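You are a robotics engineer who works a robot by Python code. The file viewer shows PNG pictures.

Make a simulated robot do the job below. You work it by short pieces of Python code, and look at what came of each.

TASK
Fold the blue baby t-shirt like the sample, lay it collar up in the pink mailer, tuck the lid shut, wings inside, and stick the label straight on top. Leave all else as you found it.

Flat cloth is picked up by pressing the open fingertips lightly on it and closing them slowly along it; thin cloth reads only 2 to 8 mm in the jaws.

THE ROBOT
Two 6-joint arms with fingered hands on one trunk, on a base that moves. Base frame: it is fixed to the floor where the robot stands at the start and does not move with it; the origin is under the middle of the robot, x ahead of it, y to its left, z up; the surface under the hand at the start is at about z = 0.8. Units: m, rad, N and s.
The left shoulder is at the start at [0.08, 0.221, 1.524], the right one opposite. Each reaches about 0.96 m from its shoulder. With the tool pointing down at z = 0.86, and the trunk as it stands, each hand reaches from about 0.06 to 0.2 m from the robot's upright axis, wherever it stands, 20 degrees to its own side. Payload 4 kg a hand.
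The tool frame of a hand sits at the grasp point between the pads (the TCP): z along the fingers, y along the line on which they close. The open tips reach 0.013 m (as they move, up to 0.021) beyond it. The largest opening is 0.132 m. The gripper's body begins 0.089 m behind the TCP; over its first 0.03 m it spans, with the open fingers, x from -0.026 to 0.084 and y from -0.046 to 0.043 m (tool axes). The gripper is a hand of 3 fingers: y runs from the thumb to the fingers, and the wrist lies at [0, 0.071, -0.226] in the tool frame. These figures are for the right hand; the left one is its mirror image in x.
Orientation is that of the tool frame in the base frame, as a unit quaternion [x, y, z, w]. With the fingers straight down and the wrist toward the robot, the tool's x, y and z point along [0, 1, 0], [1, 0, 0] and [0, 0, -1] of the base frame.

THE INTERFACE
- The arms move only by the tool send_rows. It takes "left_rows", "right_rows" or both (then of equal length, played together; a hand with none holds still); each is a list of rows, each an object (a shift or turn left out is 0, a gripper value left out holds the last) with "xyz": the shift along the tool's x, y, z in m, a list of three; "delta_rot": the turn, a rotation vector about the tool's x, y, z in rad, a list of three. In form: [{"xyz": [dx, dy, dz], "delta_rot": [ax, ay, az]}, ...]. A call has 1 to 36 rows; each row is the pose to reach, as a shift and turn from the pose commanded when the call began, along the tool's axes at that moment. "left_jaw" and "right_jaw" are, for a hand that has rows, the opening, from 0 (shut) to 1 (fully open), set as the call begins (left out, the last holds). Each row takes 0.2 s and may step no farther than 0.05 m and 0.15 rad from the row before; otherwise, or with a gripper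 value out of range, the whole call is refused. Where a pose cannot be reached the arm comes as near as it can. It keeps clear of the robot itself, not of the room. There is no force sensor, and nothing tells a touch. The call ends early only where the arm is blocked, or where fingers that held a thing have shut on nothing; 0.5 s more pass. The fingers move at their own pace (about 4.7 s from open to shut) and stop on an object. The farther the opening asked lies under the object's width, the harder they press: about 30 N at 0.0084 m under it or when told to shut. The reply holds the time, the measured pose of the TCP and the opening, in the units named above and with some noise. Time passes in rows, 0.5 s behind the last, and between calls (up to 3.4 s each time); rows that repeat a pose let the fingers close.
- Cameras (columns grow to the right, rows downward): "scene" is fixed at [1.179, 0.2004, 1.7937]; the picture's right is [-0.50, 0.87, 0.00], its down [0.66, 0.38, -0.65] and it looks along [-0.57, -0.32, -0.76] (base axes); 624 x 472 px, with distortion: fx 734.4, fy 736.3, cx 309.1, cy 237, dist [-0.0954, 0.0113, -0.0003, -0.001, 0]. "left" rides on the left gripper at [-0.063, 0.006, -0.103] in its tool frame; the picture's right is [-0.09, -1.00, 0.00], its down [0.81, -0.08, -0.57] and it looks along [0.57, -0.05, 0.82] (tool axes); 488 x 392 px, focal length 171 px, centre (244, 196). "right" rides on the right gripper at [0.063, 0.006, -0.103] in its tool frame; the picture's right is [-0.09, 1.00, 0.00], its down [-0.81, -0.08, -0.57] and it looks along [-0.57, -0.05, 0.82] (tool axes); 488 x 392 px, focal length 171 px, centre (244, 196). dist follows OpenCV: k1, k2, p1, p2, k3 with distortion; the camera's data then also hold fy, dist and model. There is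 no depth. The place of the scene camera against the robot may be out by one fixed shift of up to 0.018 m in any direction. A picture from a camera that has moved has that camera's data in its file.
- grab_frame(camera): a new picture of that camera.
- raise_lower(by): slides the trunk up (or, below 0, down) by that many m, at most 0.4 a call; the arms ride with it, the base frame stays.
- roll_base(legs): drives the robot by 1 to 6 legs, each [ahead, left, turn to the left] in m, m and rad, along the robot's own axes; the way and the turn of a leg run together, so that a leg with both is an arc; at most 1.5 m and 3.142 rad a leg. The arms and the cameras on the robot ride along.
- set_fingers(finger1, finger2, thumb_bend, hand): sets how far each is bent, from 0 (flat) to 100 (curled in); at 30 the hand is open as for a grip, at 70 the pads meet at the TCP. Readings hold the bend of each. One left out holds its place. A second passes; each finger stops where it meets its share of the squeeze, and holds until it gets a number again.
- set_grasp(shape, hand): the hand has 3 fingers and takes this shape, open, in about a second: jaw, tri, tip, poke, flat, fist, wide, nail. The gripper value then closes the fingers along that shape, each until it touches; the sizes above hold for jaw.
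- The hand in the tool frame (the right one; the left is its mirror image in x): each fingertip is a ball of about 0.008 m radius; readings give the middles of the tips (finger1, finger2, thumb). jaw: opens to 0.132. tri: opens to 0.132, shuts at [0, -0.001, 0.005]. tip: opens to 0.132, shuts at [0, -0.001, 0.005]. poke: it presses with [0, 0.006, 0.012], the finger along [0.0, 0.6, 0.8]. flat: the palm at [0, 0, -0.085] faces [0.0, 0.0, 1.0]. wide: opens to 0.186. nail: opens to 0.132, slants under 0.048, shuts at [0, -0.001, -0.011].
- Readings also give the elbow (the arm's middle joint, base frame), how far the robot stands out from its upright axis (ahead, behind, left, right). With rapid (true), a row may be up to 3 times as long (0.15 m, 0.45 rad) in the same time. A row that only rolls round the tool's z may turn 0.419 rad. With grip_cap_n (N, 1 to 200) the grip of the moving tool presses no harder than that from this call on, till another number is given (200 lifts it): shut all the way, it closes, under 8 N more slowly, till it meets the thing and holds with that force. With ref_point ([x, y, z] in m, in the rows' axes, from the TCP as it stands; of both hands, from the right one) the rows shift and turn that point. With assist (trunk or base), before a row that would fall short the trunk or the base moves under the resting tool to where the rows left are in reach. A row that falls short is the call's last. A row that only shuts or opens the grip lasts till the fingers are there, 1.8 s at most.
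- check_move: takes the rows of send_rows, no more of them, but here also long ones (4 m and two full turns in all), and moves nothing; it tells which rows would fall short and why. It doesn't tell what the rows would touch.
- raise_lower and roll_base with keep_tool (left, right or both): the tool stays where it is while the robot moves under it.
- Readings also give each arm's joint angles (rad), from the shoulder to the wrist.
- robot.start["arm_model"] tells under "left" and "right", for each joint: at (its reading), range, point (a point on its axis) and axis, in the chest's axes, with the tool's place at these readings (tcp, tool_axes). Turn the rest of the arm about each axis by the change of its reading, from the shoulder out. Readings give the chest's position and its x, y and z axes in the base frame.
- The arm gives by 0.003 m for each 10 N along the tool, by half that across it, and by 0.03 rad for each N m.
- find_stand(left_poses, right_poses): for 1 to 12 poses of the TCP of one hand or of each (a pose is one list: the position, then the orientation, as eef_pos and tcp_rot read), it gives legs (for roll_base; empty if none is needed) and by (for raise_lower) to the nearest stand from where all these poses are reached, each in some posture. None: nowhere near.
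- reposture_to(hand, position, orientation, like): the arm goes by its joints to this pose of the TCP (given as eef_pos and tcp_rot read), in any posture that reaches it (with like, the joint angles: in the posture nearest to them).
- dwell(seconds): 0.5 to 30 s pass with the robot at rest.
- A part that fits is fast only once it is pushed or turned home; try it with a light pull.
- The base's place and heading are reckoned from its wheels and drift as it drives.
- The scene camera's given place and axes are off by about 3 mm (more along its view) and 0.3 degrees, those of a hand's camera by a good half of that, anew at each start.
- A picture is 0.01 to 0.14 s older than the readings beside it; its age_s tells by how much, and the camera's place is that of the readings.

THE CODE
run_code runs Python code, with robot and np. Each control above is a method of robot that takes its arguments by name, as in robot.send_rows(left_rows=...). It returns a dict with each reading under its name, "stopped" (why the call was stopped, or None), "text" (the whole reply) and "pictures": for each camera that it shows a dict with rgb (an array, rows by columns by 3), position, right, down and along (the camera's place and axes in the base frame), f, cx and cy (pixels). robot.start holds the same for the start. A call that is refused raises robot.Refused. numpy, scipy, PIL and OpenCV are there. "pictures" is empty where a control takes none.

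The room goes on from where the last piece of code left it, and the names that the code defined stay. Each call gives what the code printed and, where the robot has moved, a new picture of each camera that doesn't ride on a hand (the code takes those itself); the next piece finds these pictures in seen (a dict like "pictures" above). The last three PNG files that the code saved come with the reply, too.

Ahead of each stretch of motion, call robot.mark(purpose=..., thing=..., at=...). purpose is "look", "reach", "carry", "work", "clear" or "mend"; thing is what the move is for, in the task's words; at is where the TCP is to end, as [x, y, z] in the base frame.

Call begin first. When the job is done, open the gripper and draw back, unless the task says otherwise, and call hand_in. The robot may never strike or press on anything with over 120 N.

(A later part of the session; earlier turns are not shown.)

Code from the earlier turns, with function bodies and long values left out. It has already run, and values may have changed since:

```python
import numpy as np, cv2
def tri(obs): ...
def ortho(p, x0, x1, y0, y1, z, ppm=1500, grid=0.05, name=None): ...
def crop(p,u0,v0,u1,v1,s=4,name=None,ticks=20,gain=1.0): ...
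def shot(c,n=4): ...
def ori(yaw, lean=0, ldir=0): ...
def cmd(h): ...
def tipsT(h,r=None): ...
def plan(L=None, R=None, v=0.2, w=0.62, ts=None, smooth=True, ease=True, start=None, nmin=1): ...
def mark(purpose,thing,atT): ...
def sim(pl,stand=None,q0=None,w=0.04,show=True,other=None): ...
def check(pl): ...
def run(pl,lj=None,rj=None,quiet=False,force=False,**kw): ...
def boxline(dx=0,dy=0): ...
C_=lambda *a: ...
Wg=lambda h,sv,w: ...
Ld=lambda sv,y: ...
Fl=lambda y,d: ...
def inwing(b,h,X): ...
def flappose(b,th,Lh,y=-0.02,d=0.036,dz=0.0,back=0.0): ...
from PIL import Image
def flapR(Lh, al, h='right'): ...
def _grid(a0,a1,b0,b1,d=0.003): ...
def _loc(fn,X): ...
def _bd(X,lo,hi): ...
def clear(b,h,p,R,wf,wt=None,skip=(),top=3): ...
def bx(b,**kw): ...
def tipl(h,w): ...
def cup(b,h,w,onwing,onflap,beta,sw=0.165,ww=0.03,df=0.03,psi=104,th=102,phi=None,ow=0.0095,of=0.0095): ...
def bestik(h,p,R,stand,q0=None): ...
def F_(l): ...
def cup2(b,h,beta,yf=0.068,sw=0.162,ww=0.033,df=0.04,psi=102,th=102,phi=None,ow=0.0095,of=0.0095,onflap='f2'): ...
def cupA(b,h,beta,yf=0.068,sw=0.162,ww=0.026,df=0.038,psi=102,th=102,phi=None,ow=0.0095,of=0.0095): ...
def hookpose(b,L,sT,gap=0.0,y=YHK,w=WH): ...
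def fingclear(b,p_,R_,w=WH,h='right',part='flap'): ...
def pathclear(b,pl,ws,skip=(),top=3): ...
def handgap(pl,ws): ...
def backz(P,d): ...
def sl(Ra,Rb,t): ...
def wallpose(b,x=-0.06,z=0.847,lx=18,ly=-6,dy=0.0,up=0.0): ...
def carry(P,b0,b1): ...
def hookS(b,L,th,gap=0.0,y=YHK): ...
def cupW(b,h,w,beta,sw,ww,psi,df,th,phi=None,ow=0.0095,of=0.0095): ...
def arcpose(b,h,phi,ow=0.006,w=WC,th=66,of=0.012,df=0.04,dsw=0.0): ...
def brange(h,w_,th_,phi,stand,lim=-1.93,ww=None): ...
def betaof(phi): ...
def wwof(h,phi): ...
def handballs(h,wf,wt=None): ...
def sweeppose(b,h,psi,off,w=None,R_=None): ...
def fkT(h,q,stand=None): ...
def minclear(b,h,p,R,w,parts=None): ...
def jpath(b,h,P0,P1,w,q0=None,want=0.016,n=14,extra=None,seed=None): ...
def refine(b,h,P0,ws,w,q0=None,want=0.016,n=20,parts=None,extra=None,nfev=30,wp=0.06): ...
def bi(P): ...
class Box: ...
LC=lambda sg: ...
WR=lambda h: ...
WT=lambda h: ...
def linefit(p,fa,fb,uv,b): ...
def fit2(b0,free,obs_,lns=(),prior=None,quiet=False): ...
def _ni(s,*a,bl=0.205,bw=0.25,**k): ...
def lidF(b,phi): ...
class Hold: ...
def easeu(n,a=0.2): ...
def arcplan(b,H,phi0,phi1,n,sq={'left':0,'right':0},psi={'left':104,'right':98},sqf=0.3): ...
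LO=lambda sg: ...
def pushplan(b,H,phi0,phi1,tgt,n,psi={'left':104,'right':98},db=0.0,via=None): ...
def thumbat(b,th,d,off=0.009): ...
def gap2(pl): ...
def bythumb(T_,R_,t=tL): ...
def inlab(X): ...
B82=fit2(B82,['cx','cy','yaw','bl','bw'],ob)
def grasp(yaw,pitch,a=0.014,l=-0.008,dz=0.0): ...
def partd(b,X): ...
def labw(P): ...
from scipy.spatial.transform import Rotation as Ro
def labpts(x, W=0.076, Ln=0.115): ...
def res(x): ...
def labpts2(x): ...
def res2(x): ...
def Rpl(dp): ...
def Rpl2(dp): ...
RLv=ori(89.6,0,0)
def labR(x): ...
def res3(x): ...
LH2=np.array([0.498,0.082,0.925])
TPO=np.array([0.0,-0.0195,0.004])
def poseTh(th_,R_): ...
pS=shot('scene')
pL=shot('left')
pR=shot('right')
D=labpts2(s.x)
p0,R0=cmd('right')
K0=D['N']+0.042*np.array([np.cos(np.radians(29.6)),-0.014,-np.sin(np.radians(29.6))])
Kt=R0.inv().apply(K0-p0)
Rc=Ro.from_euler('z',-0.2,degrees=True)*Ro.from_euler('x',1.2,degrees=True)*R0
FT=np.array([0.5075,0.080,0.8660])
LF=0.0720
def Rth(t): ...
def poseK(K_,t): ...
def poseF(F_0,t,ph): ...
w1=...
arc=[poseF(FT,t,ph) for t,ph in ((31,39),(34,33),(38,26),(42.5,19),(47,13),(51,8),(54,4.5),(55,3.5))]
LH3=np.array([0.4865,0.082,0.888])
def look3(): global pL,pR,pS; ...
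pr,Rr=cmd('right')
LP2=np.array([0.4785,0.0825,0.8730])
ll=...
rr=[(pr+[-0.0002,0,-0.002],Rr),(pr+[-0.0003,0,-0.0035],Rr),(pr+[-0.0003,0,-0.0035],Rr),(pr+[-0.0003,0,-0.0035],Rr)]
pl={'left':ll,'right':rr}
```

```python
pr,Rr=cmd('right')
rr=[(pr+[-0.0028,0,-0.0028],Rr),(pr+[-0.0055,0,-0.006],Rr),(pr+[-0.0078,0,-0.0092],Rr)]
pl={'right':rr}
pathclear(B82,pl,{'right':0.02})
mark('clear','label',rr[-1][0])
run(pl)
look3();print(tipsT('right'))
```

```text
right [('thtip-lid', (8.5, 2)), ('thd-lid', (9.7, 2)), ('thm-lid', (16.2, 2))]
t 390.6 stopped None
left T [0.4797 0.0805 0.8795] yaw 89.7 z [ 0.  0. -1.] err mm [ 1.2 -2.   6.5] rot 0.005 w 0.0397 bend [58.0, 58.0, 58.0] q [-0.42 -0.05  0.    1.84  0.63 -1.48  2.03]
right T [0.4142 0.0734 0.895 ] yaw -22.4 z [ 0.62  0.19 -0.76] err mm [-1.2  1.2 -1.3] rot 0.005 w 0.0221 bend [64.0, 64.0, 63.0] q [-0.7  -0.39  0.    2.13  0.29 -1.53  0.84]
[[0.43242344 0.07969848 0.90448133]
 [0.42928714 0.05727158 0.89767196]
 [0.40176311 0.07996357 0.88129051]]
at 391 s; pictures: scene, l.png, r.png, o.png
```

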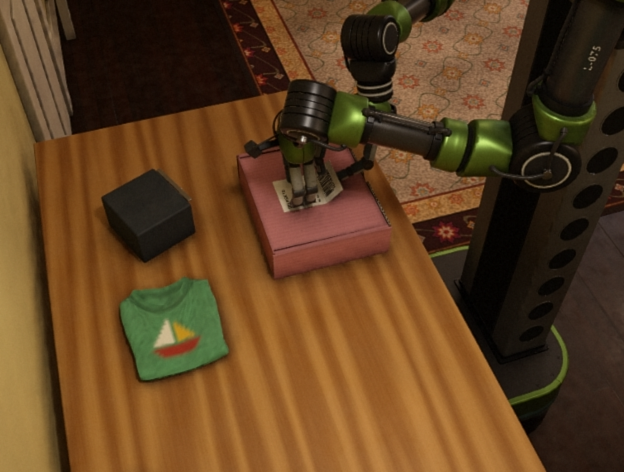

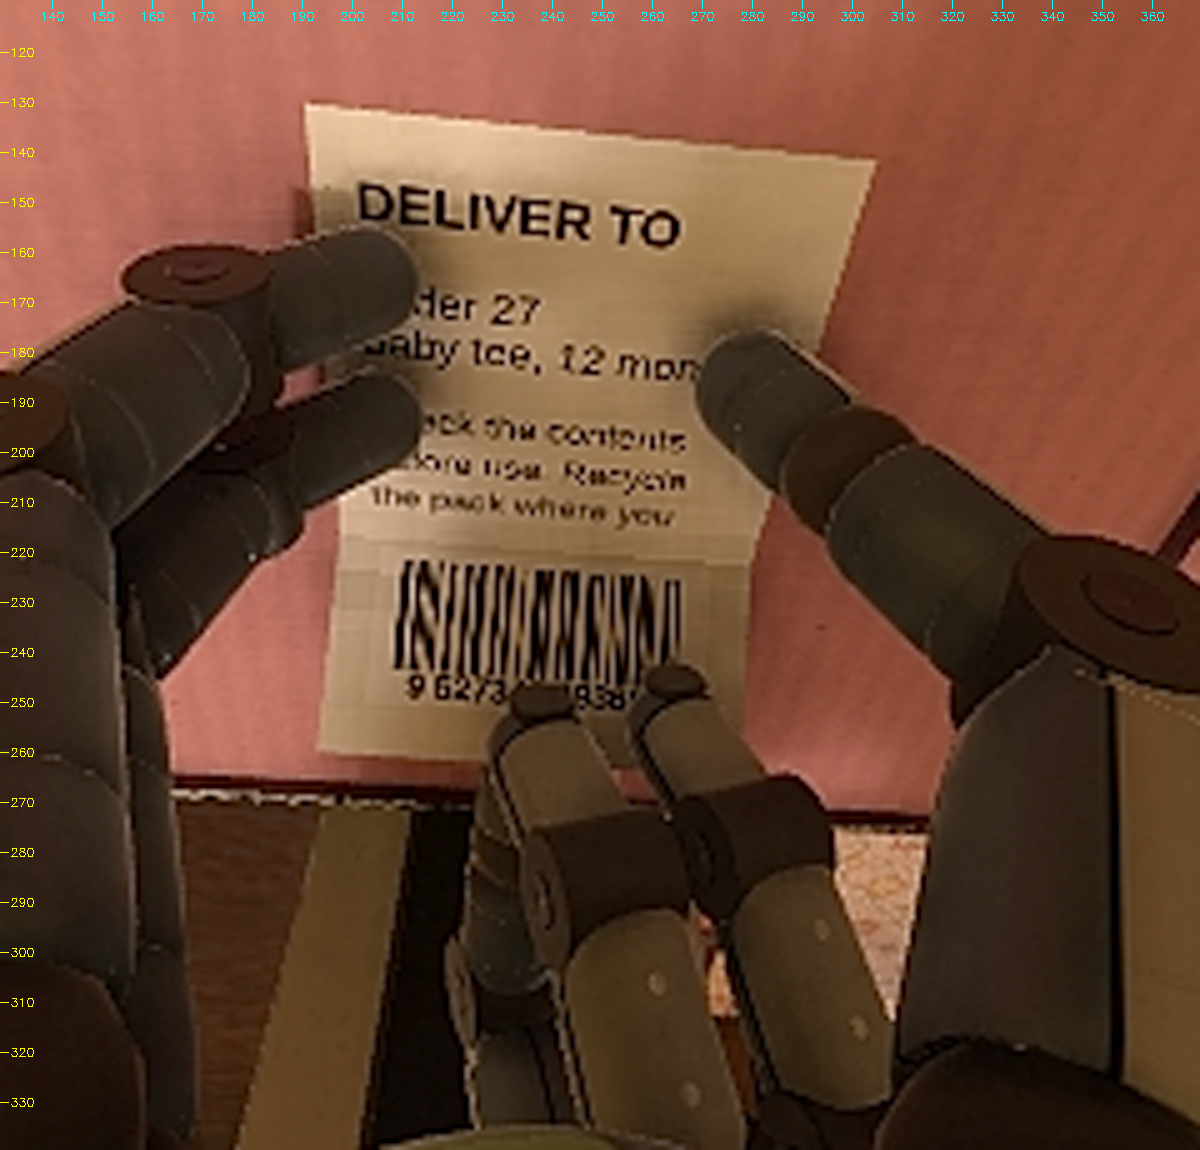

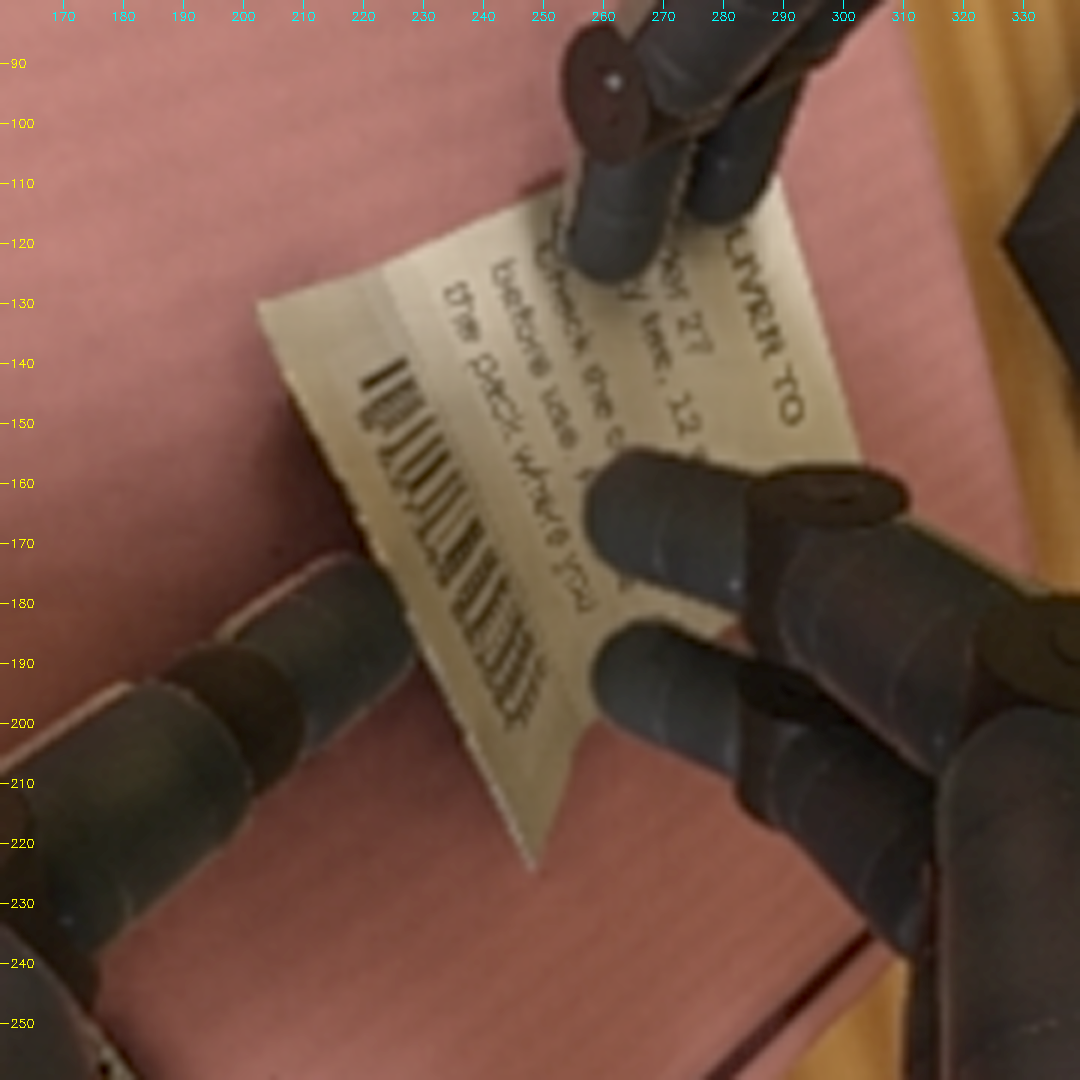

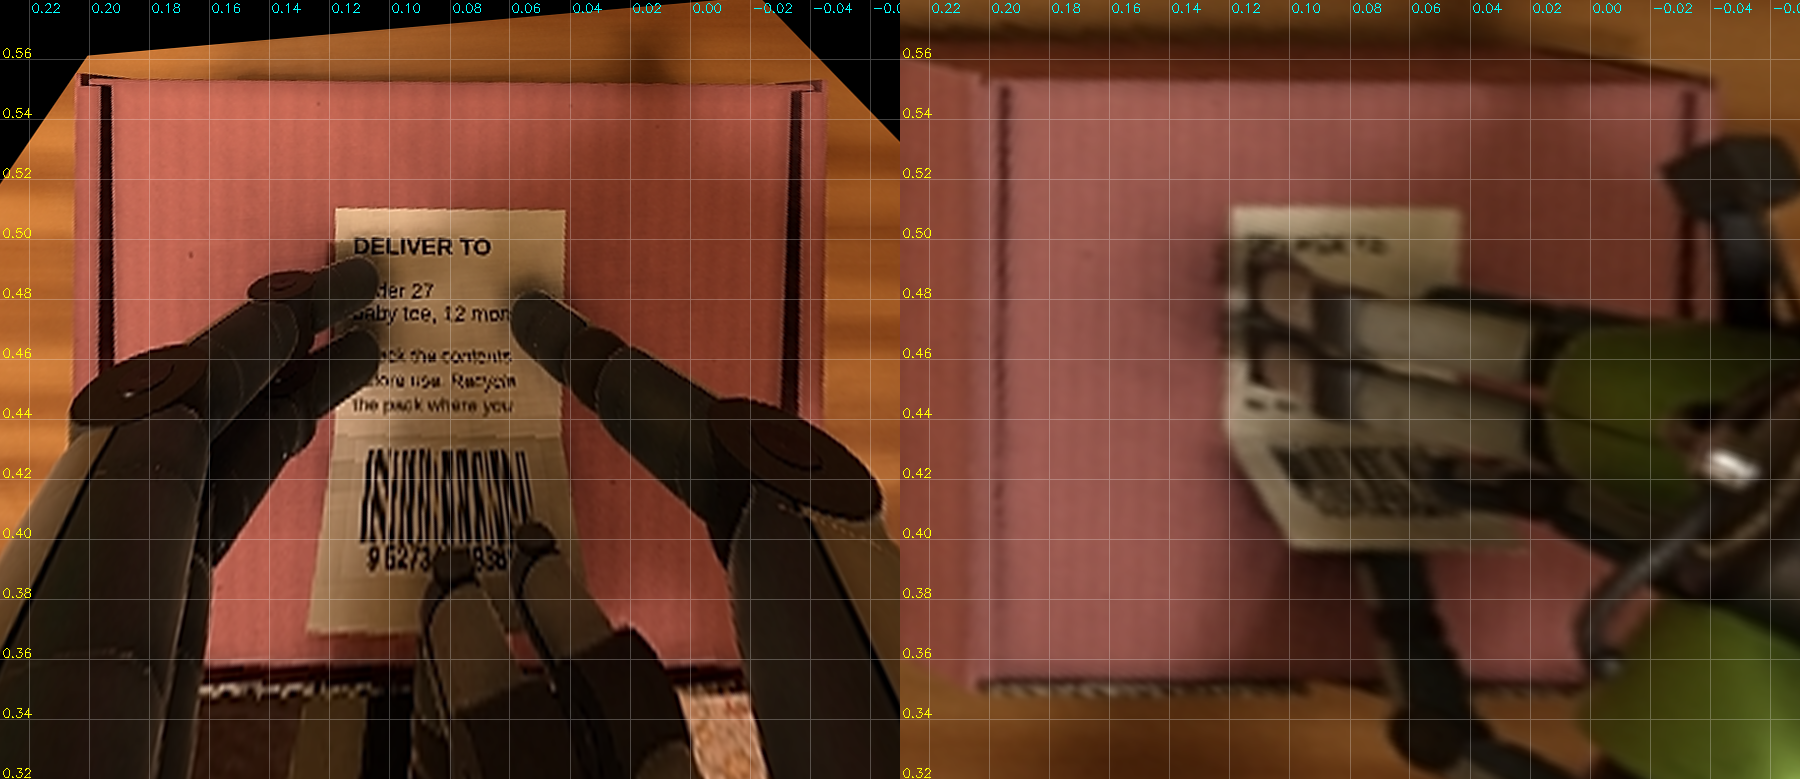

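```python
NLp,r1=tri([(pL,(193,259.8)),(pR,(202.3,129.8))]);KLp,r2=tri([(pL,(197.8,218)),(pR,(222.5,123.8))])
print(NLp,r1,KLp,r2)
dv=KLp-NLp;print('near part',np.linalg.norm(dv),np.degrees(np.arctan2(-dv[2],dv[0])))
u_=np.array([dv[0],0,dv[2]]);u_/=np.linalg.norm(u_);n_=np.array([-u_[2],0,u_[0]])
t_=tipsT('right')[2]-NLp;print('thumb along',t_@u_,'normal',t_@n_)
crop(pR,195,150,260,235,12,'r.png',ticks=10,gain=1.8)
```

```text
[0.40659902 0.11797086 0.89000917] [0.0008 0.0008] [0.434064   0.11749092 0.86580062] [0.0007 0.0007]
near part 0.03661433767294789 41.39402365345818
thumb along 0.0021372692551099716 normal -0.009738223017954555
at 391 s; pictures: r.png
```

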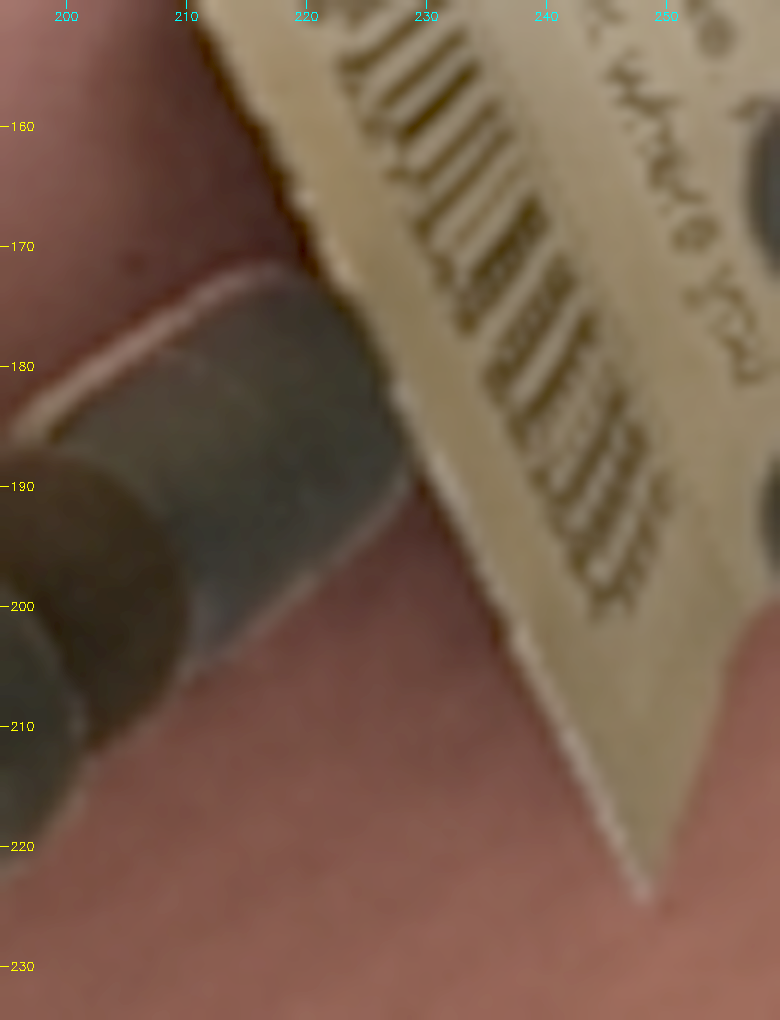

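```python
pr,Rr=cmd('right')
rr=[(pr+[-0.003,0,-0.0015],Rr),(pr+[-0.007,0,-0.002],Rr),(pr+[-0.012,0,-0.002],Rr)]
pl={'right':rr}
pathclear(B82,pl,{'right':0.02})
mark('clear','label',rr[-1][0])
run(pl)
look3();print(tipsT('right'))
```

```text
right [('thtip-lid', (6.5, 1)), ('thd-lid', (7.7, 2)), ('thd-flap', (11.9, 2))]
t 391.9 stopped None
left T [0.4797 0.0807 0.8797] yaw 89.7 z [ 0.01  0.   -1.  ] err mm [ 1.2 -1.8  6.7] rot 0.008 w 0.0401 bend [58.0, 57.0, 58.0] q [-0.42 -0.05  0.    1.84  0.63 -1.48  2.02]
right T [0.4023 0.0732 0.893 ] yaw -22.4 z [ 0.62  0.19 -0.76] err mm [-1.1  0.9 -1.3] rot 0.005 w 0.0221 bend [64.0, 64.0, 63.0] q [-0.73 -0.41  0.    2.14  0.28 -1.51  0.87]
[[0.42051668 0.07943558 0.90248133]
 [0.41738038 0.05700867 0.89567196]
 [0.38985636 0.07970066 0.87929051]]
at 392 s; pictures: scene, l.png, r.png, o.png
```

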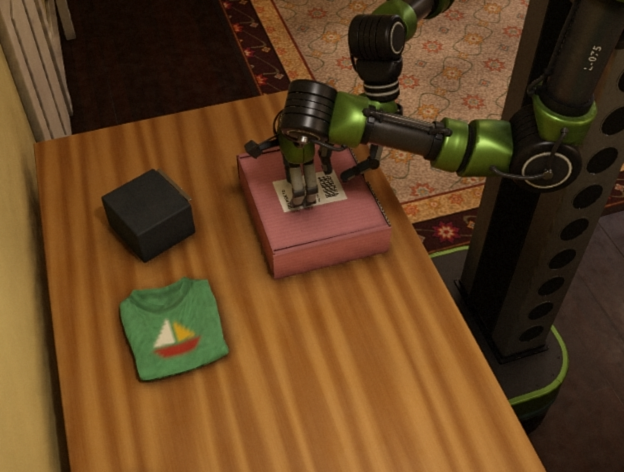

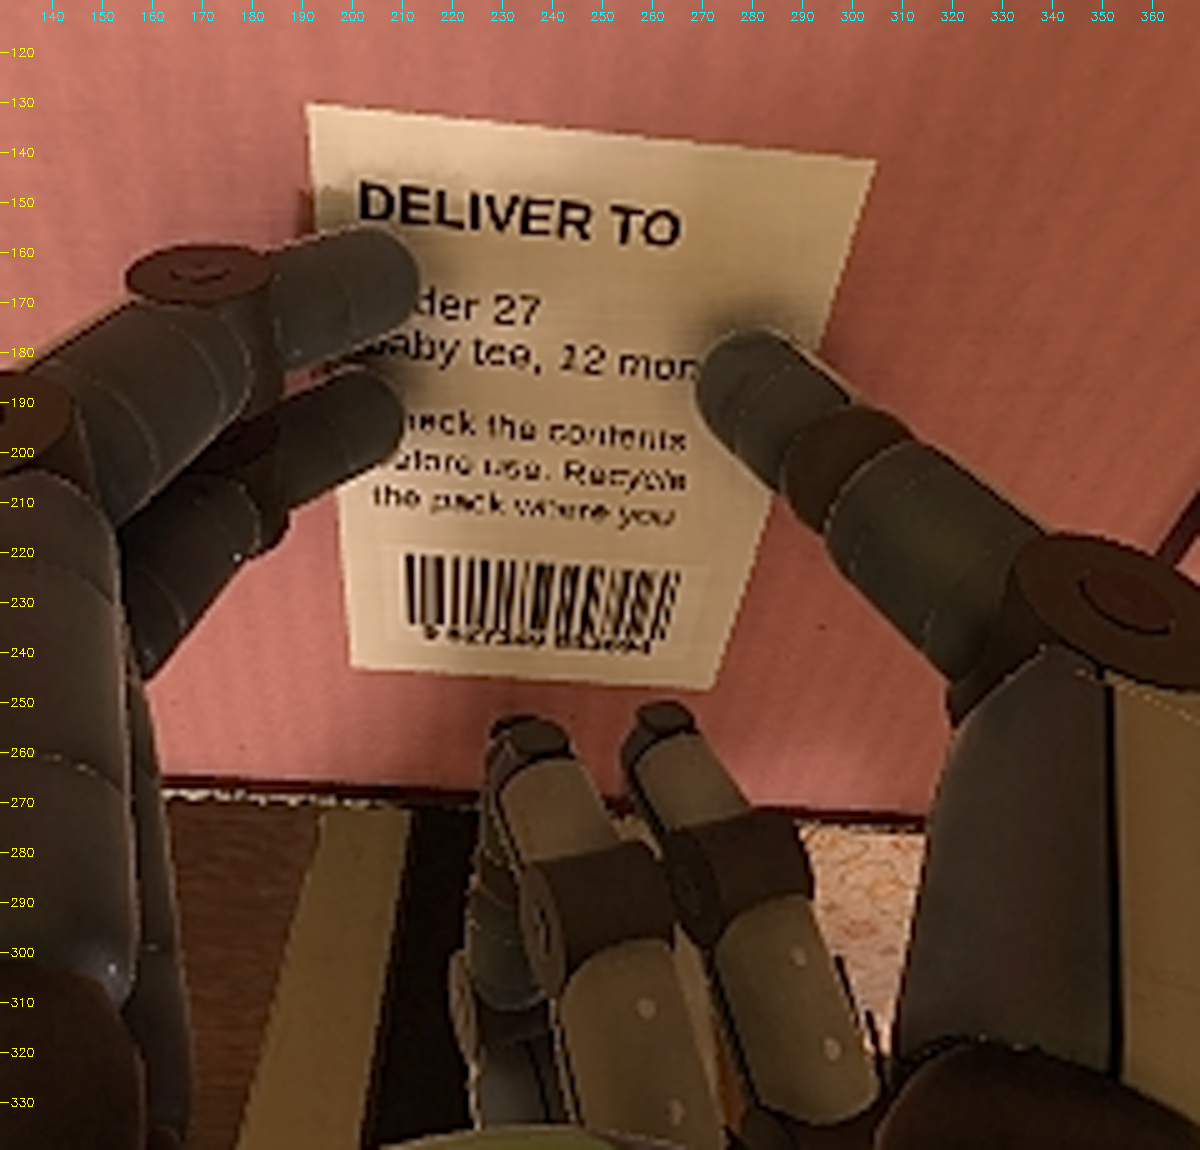

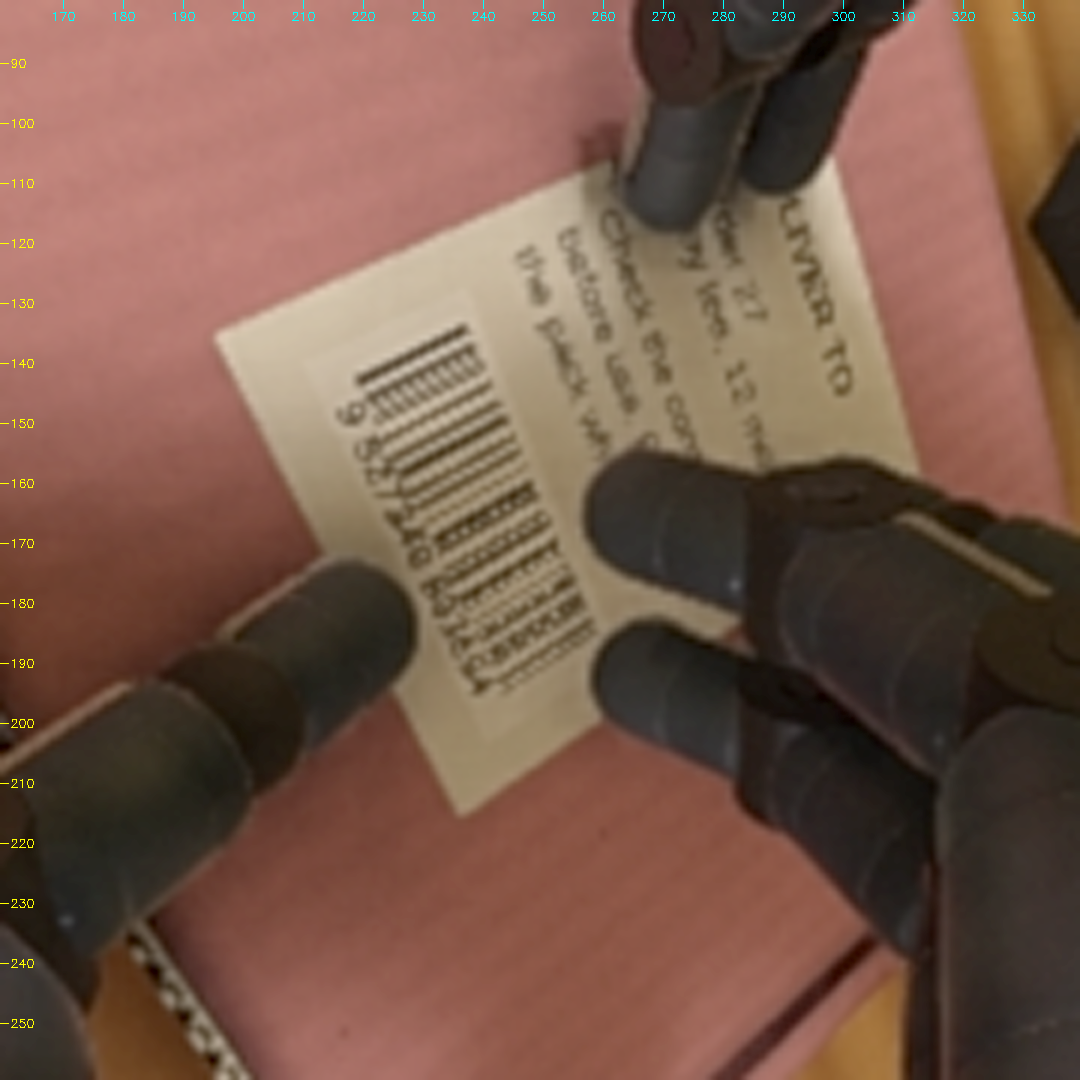

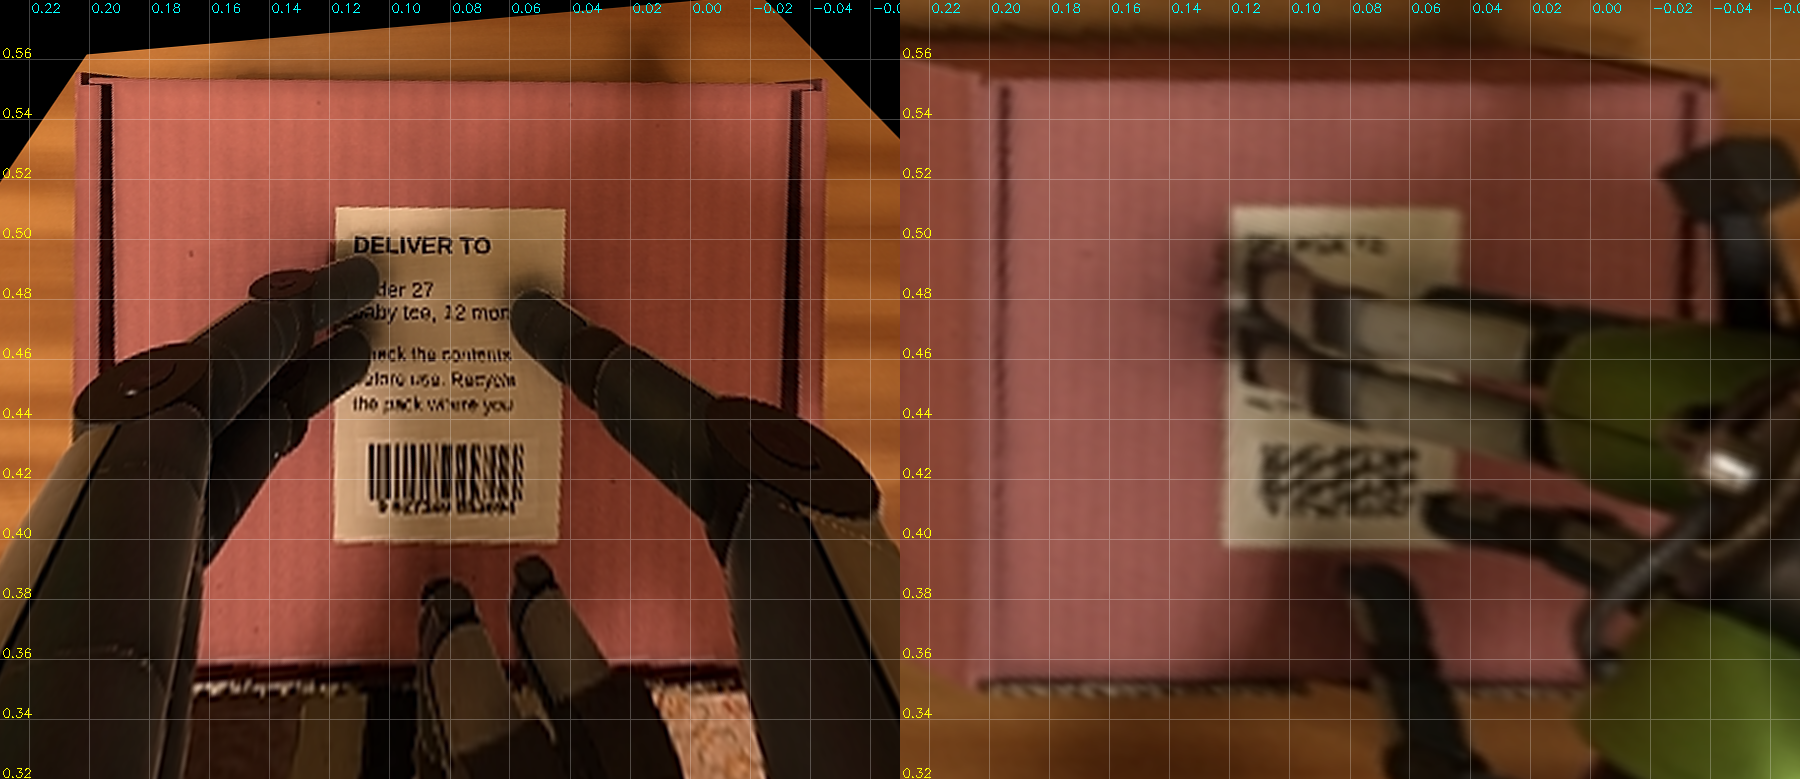

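```python
pr,Rr=cmd('right')
RE=np.array([0.36,-0.14,1.01]);RRE=ori(15,35,15)
rr=plan(R=[(pr+[-0.02,-0.012,0.025],Rr),(pr+[-0.042,-0.07,0.07],sl(Rr,RRE,0.35)),(RE,RRE)],v=0.17)['right']
def Lp(x_,z_): return (np.array([x_,0.0825,z_]),RLv)
ll=[Lp(0.4785,0.878),Lp(0.478,0.885),Lp(0.468,0.889),Lp(0.454,0.889),Lp(0.447,0.885),Lp(0.447,0.879),Lp(0.447,0.8745),Lp(0.447,0.8745),
    Lp(0.447,0.880),Lp(0.446,0.886),Lp(0.437,0.889),Lp(0.423,0.889),Lp(0.416,0.885),Lp(0.416,0.879),Lp(0.416,0.874),Lp(0.416,0.874)]
n=max(len(ll),len(rr));print(len(ll),len(rr))
pl={'left':ll+[ll[-1]]*(n-len(ll)),'right':rr+[rr[-1]]*(n-len(rr))}
for a_,b_ in zip(pl['left'],pl['right']): print(np.round(a_[0],3),np.round(b_[0],3))
sim(pl,w=0.06);print(check(pl));handgap(pl,{'left':0.04,'right':0.04});pathclear(B82,{'right':pl['right']},{'right':0.03})
```

```text
16 9
[0.478 0.082 0.878] [0.393 0.068 0.906]
[0.478 0.082 0.885] [0.377 0.052 0.93 ]
[0.468 0.082 0.889] [0.366 0.028 0.949]
[0.454 0.082 0.889] [ 0.361 -0.     0.965]
[0.447 0.082 0.885] [ 0.361 -0.03   0.979]
[0.447 0.082 0.879] [ 0.36  -0.06   0.991]
[0.447 0.082 0.874] [ 0.36  -0.092  1.001]
[0.447 0.082 0.874] [ 0.36  -0.124  1.008]
[0.447 0.082 0.88 ] [ 0.36 -0.14  1.01]
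[0.446 0.082 0.886] [ 0.36 -0.14  1.01]
[0.437 0.082 0.889] [ 0.36 -0.14  1.01]
[0.423 0.082 0.889] [ 0.36 -0.14  1.01]
[0.416 0.082 0.885] [ 0.36 -0.14  1.01]
[0.416 0.082 0.879] [ 0.36 -0.14  1.01]
[0.416 0.082 0.874] [ 0.36 -0.14  1.01]
[0.416 0.082 0.874] [ 0.36 -0.14  1.01]
rows 16 {'left-box': (-0.005, (14, 'f1d')), 'right-box': (0.008, (0, 'thd')), 'arms': (0.03, (0, 'neck', 'f1p'))}
  left ikerr 0.0000 min [-0.49 -0.19  1.82  0.61 -1.51  2.01] max [-0.41 -0.04  1.98  0.64 -1.43  2.09] end [-0.49 -0.19  1.95  0.61 -1.43  2.07] maxstep 0.04
  right ikerr 0.0340 min [-0.71 -0.59  2.19 -0.04 -2.01 -0.38] max [ 0.1  -0.43  2.57  0.29 -1.54  0.87] end [ 0.1  -0.57  2.57 -0.04 -2.01 -0.38] maxstep 0.26
right hand would fall short: row 6, 7, 8, 9, 10, 11, 12, 13, 14, 15, 16 (row 6: joint 3, 5 at its end (1 is at the shoulder); short by 0.006 m and 0.017 rad; the last pose is in reach with the trunk moved by 0.05 m; with assist the robot looks for a place from which the rows are in reach)
left 
False
hand gap 0.035 at 0
right [('thtip-lid', (15.7, 0)), ('thd-lid', (17.2, 0)), ('thd-flap', (18.9, 0))]
at 392 s; pictures: scene
```

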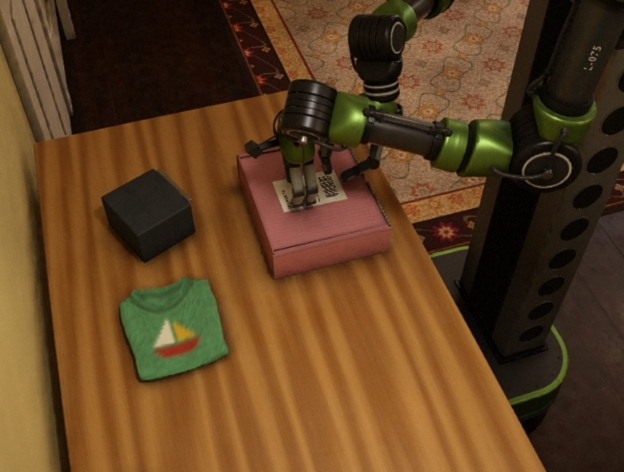

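```python
for RE,RRE in [(np.array([0.39,-0.14,0.96]),Rr),(np.array([0.39,-0.14,0.96]),Rth(40)),(np.array([0.38,-0.13,0.96]),ori(20,55,25)),(np.array([0.40,-0.14,0.97]),Rth(35))]:
    rr=plan(R=[(pr+[-0.018,-0.012,0.024],Rr),(pr+[-0.026,-0.075,0.052],sl(Rr,RRE,0.4)),(RE,RRE)],v=0.16)['right']
    sim({'right':rr},w=0.06);print(check({'right':rr}))
```

```text
rows 9 {'right-box': (0.007, (0, 'thd')), 'arms': (0.027, (0, 'neck', 'f1p'))}
  right ikerr 0.0018 min [-0.71 -0.62  2.19  0.29 -2.01 -0.1 ] max [ 0.37 -0.43  2.44  0.38 -1.54  0.87] end [ 0.37 -0.54  2.42  0.36 -2.01 -0.1 ] maxstep 0.19
right hand would fall short: row 8, 9 (row 8: the arm would meet the robot's body; short by 0.016 m and 0.0 rad; no clear posture reaches the last pose from here; it does with the base -0.071 m ahead and -0.071 to the left; it does with the tool turned by [-0.209, 0.035, -0.157] rad about the base axes; with assist the robot looks for a place from which the rows are in reach)
right 
False
rows 9 {'right-box': (0.007, (0, 'thd')), 'arms': (0.027, (0, 'neck', 'f1p'))}
  right ikerr 0.0000 min [-0.71 -0.75  2.19  0.27 -1.68 -0.38] max [ 0.51 -0.43  2.44  0.43 -1.5   0.87] end [ 0.51 -0.71  2.41  0.43 -1.68 -0.38] maxstep 0.26
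right hand would fall short: row 8, 9 (row 8: the arm would meet the robot's body; short by 0.029 m and 0.035 rad; no clear posture reaches the last pose from here; it does with the base 0.1 m ahead and 0.0 to the left; it does with the tool turned by [-0.157, 0.0, -0.209] rad about the base axes; with assist the robot looks for a place from which the rows are in reach)
right 
False
rows 9 {'right-box': (0.007, (0, 'thd')), 'arms': (0.027, (0, 'neck', 'f1p'))}
  right ikerr 0.0000 min [-0.71 -0.75  2.19  0.19 -1.59 -0.81] max [ 0.45 -0.43  2.45  0.29 -1.54  0.87] end [ 0.45 -0.73  2.43  0.24 -1.58 -0.81] maxstep 0.32
right hand would fall short: row 8, 9 (row 8: the arm would meet the robot's body; short by 0.017 m and 0.052 rad; no clear posture reaches the last pose from here; it does with the base 0.1 m ahead and 0.0 to the left; it does with the tool turned by [-0.14, 0.07, -0.209] rad about the base axes; with assist the robot looks for a place from which the rows are in reach)
right 
False
rows 9 {'right-box': (0.007, (0, 'thd')), 'arms': (0.027, (0, 'neck', 'f1p'))}
  right ikerr 0.0000 min [-0.71 -0.78  2.19  0.26 -1.6  -0.43] max [ 0.53 -0.43  2.44  0.47 -1.43  0.87] end [ 0.53 -0.72  2.4   0.47 -1.6  -0.43] maxstep 0.28
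right hand would fall short: row 8, 9 (row 8: the arm would meet the robot's body; short by 0.031 m and 0.035 rad; no clear posture reaches the last pose from here; it does with the base 0.1 m ahead and 0.0 to the left; it does with the tool turned by [-0.157, -0.017, -0.209] rad about the base axes; with assist the robot looks for a place from which the rows are in reach)
right 
False
at 392 s; pictures: scene
```

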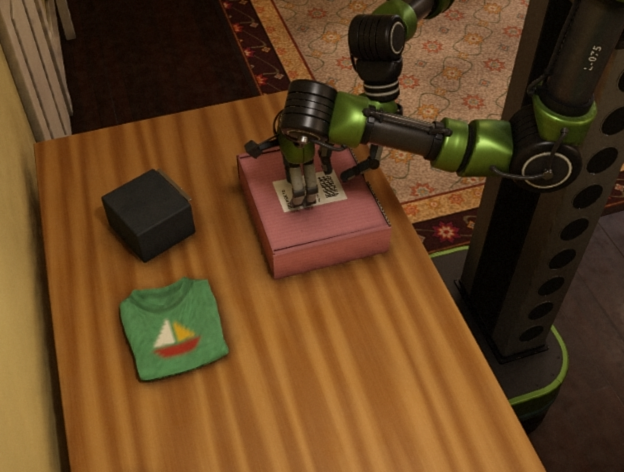

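```python
cands=[]
for RE in ([0.33,-0.05,0.97],[0.35,-0.07,0.97],[0.37,-0.09,0.98],[0.32,-0.02,0.98]):
    for yz in (0,-15,-28):
        for t in (45,33):
            RE=np.array(RE);RRE=Ro.from_euler('z',yz,degrees=True)*Rth(t)
            rr=plan(R=[(pr+[-0.018,-0.012,0.024],sl(Rr,RRE,0.1)),(RE,RRE)],v=0.16)['right']
            print(RE,yz,t,end=' ')
            import io,contextlib
            bf=io.StringIO()
            with contextlib.redirect_stdout(bf): sim({'right':rr},w=0.06);ok=check({'right':rr})
            tx=bf.getvalue();print(ok,tx[tx.find('end ['):tx.find('maxstep')+13].strip(),len(rr))
```

```text
[ 0.33 -0.05  0.97] 0 45 True end [-0.37 -0.9   2.52  0.29 -1.37  0.45] maxstep 0.17 7
[ 0.33 -0.05  0.97] 0 33 True end [-0.71 -1.    2.46  0.08 -0.96  0.74] maxstep 0.14 7
[ 0.33 -0.05  0.97] -15 45 True end [-0.82 -0.87  2.52  0.05 -1.26  1.17] maxstep 0.09 7
[ 0.33 -0.05  0.97] -15 33 True end [-1.3  -0.89  2.44 -0.35 -1.18  1.7 ] maxstep 0.19 7
[ 0.33 -0.05  0.97] -28 45 True end [-1.05 -0.79  2.5  -0.12 -1.34  1.65] maxstep 0.16 7
[ 0.33 -0.05  0.97] -28 33 True end [-1.4  -0.77  2.41 -0.44 -1.39  1.98] maxstep 0.22 7
[ 0.35 -0.07  0.97] 0 45 True end [-0.08 -0.84  2.51  0.35 -1.5   0.18] maxstep 0.25 7
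[ 0.35 -0.07  0.97] 0 33 True end [-0.13 -0.96  2.45  0.35 -1.12  0.09] maxstep 0.32 7
[ 0.35 -0.07  0.97] -15 45 True end [-0.48 -0.86  2.51  0.18 -1.31  0.83] maxstep 0.13 7
[ 0.35 -0.07  0.97] -15 33 True end [-0.9  -0.92  2.44 -0.18 -1.05  1.27] maxstep 0.10 7
[ 0.35 -0.07  0.97] -28 45 True end [-0.78 -0.8   2.5  -0.02 -1.31  1.37] maxstep 0.14 7
[ 0.35 -0.07  0.97] -28 33 True end [-1.16 -0.82  2.42 -0.37 -1.27  1.76] maxstep 0.18 7
[ 0.37 -0.09  0.98] 0 45 True end [ 0.12 -0.77  2.52  0.38 -1.65  0.03] maxstep 0.24 8
[ 0.37 -0.09  0.98] 0 33 True end [ 0.18 -0.9   2.47  0.43 -1.32 -0.18] maxstep 0.35 8
[ 0.37 -0.09  0.98] -15 45 True end [-0.2  -0.81  2.53  0.26 -1.43  0.57] maxstep 0.18 8
[ 0.37 -0.09  0.98] -15 33 True end [-0.46 -0.92  2.47  0.06 -1.06  0.77] maxstep 0.14 8
[ 0.37 -0.09  0.98] -28 45 True end [-0.5  -0.79  2.52  0.09 -1.36  1.09] maxstep 0.10 8
[ 0.37 -0.09  0.98] -28 33 True end [-0.86 -0.84  2.45 -0.26 -1.19  1.45] maxstep 0.13 8
[ 0.32 -0.02  0.98] 0 45 True end [-0.77 -0.87  2.55  0.17 -1.33  0.85] maxstep 0.11 6
[ 0.32 -0.02  0.98] 0 33 True end [-1.21 -0.94  2.48 -0.2  -1.08  1.33] maxstep 0.16 6
[ 0.32 -0.02  0.98] -15 45 True end [-1.1  -0.8   2.53 -0.06 -1.34  1.46] maxstep 0.15 6
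[ 0.32 -0.02  0.98] -15 33 True end [-1.48 -0.8   2.45 -0.4  -1.34  1.83] maxstep 0.29 6
[ 0.32 -0.02  0.98] -28 45 True end [-1.24 -0.71  2.5  -0.19 -1.45  1.82] maxstep 0.24 6
[ 0.32 -0.02  0.98] -28 33 True end [-1.51 -0.68  2.4  -0.45 -1.52  2.04] maxstep 0.24 7
at 392 s; pictures: scene
```

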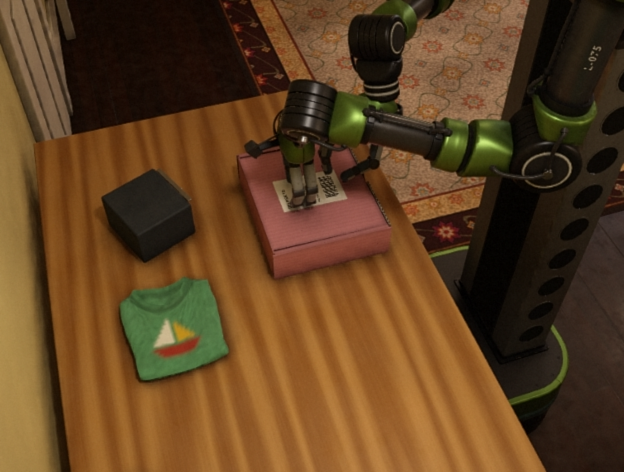

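```python
RE=np.array([0.37,-0.095,0.97]);RRE=Ro.from_euler('z',-25,degrees=True)*Rth(41)
rr=plan(R=[(pr+[-0.018,-0.012,0.024],sl(Rr,RRE,0.1)),(RE,RRE)],v=0.16)['right']
n=max(len(ll),len(rr))
pl={'left':ll+[ll[-1]]*(n-len(ll)),'right':rr+[rr[-1]]*(n-len(rr))}
sim(pl,w=0.05);handgap(pl,{'left':0.04,'right':0.05});handgap({h_:pl[h_][6:] for h_ in pl},{'left':0.04,'right':0.132})
pathclear(B82,{'right':pl['right']},{'right':0.03});pathclear(B82,{'right':pl['right'][5:]},{'right':0.132})
print(check(pl))
```

```text
rows 16 {'left-box': (-0.005, (14, 'f1d')), 'right-box': (0.009, (0, 'thd')), 'arms': (0.031, (0, 'neck', 'f1p'))}
  left ikerr 0.0000 min [-0.49 -0.19  1.82  0.61 -1.51  2.01] max [-0.41 -0.04  1.98  0.64 -1.43  2.09] end [-0.49 -0.19  1.95  0.61 -1.43  2.07] maxstep 0.04
  right ikerr 0.0000 min [-0.8  -0.84  2.19  0.04 -1.53  0.89] max [-0.5  -0.43  2.48  0.28 -1.24  1.16] end [-0.5  -0.84  2.48  0.05 -1.24  1.02] maxstep 0.11
hand gap 0.032 at 0
hand gap 0.093 at 6
right [('thtip-lid', (14.3, 0)), ('thd-lid', (15.7, 0)), ('thd-flap', (17.7, 0))]
right [('thtip-flap', (42.9, 0)), ('thtip-lid', (43.7, 0)), ('thtip-walls', (44.3, 0))]
True
at 392 s; pictures: scene
```

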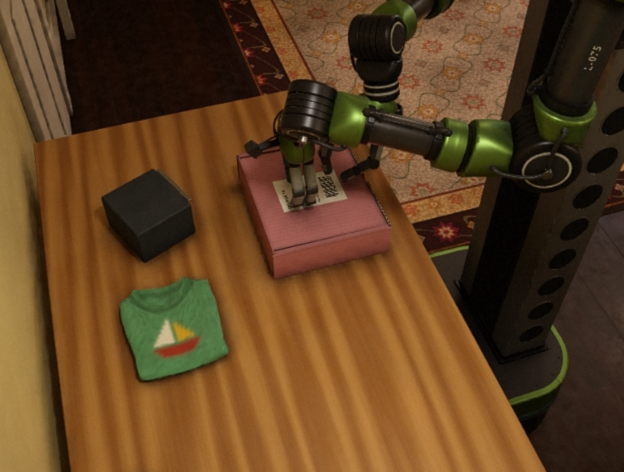

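```python
l1=[Lp(0.4785,0.873),Lp(0.4785,0.875),Lp(0.4785,0.879),Lp(0.4785,0.884),Lp(0.474,0.888),Lp(0.465,0.890),Lp(0.455,0.889),Lp(0.448,0.886)]
n=max(len(l1),len(rr));print(len(rr))
pl={'left':l1+[l1[-1]]*(n-len(l1)),'right':rr+[rr[-1]]*(n-len(rr))}
mark('work','label',l1[-1][0])
run(pl,rj=1.0)
look3()
```

```text
8
t 394.1 stopped None
left T [0.4488 0.0802 0.8859] yaw 89.7 z [ 0.  0. -1.] err mm [ 0.8 -2.3 -0.1] rot 0.002 w 0.041 bend [58.0, 58.0, 57.0] q [-0.45 -0.12  0.    1.93  0.62 -1.48  2.07]
right T [ 0.369  -0.0942  0.9684] yaw -52.0 z [ 0.79 -0.15 -0.59] err mm [-1.   0.8 -1.6] rot 0.002 w 0.1316 bend [30.0, 30.0, 29.0] q [-0.56 -0.85  0.    2.48  0.03 -1.22  1.08]
at 394 s; pictures: scene, l.png, r.png, o.png
```

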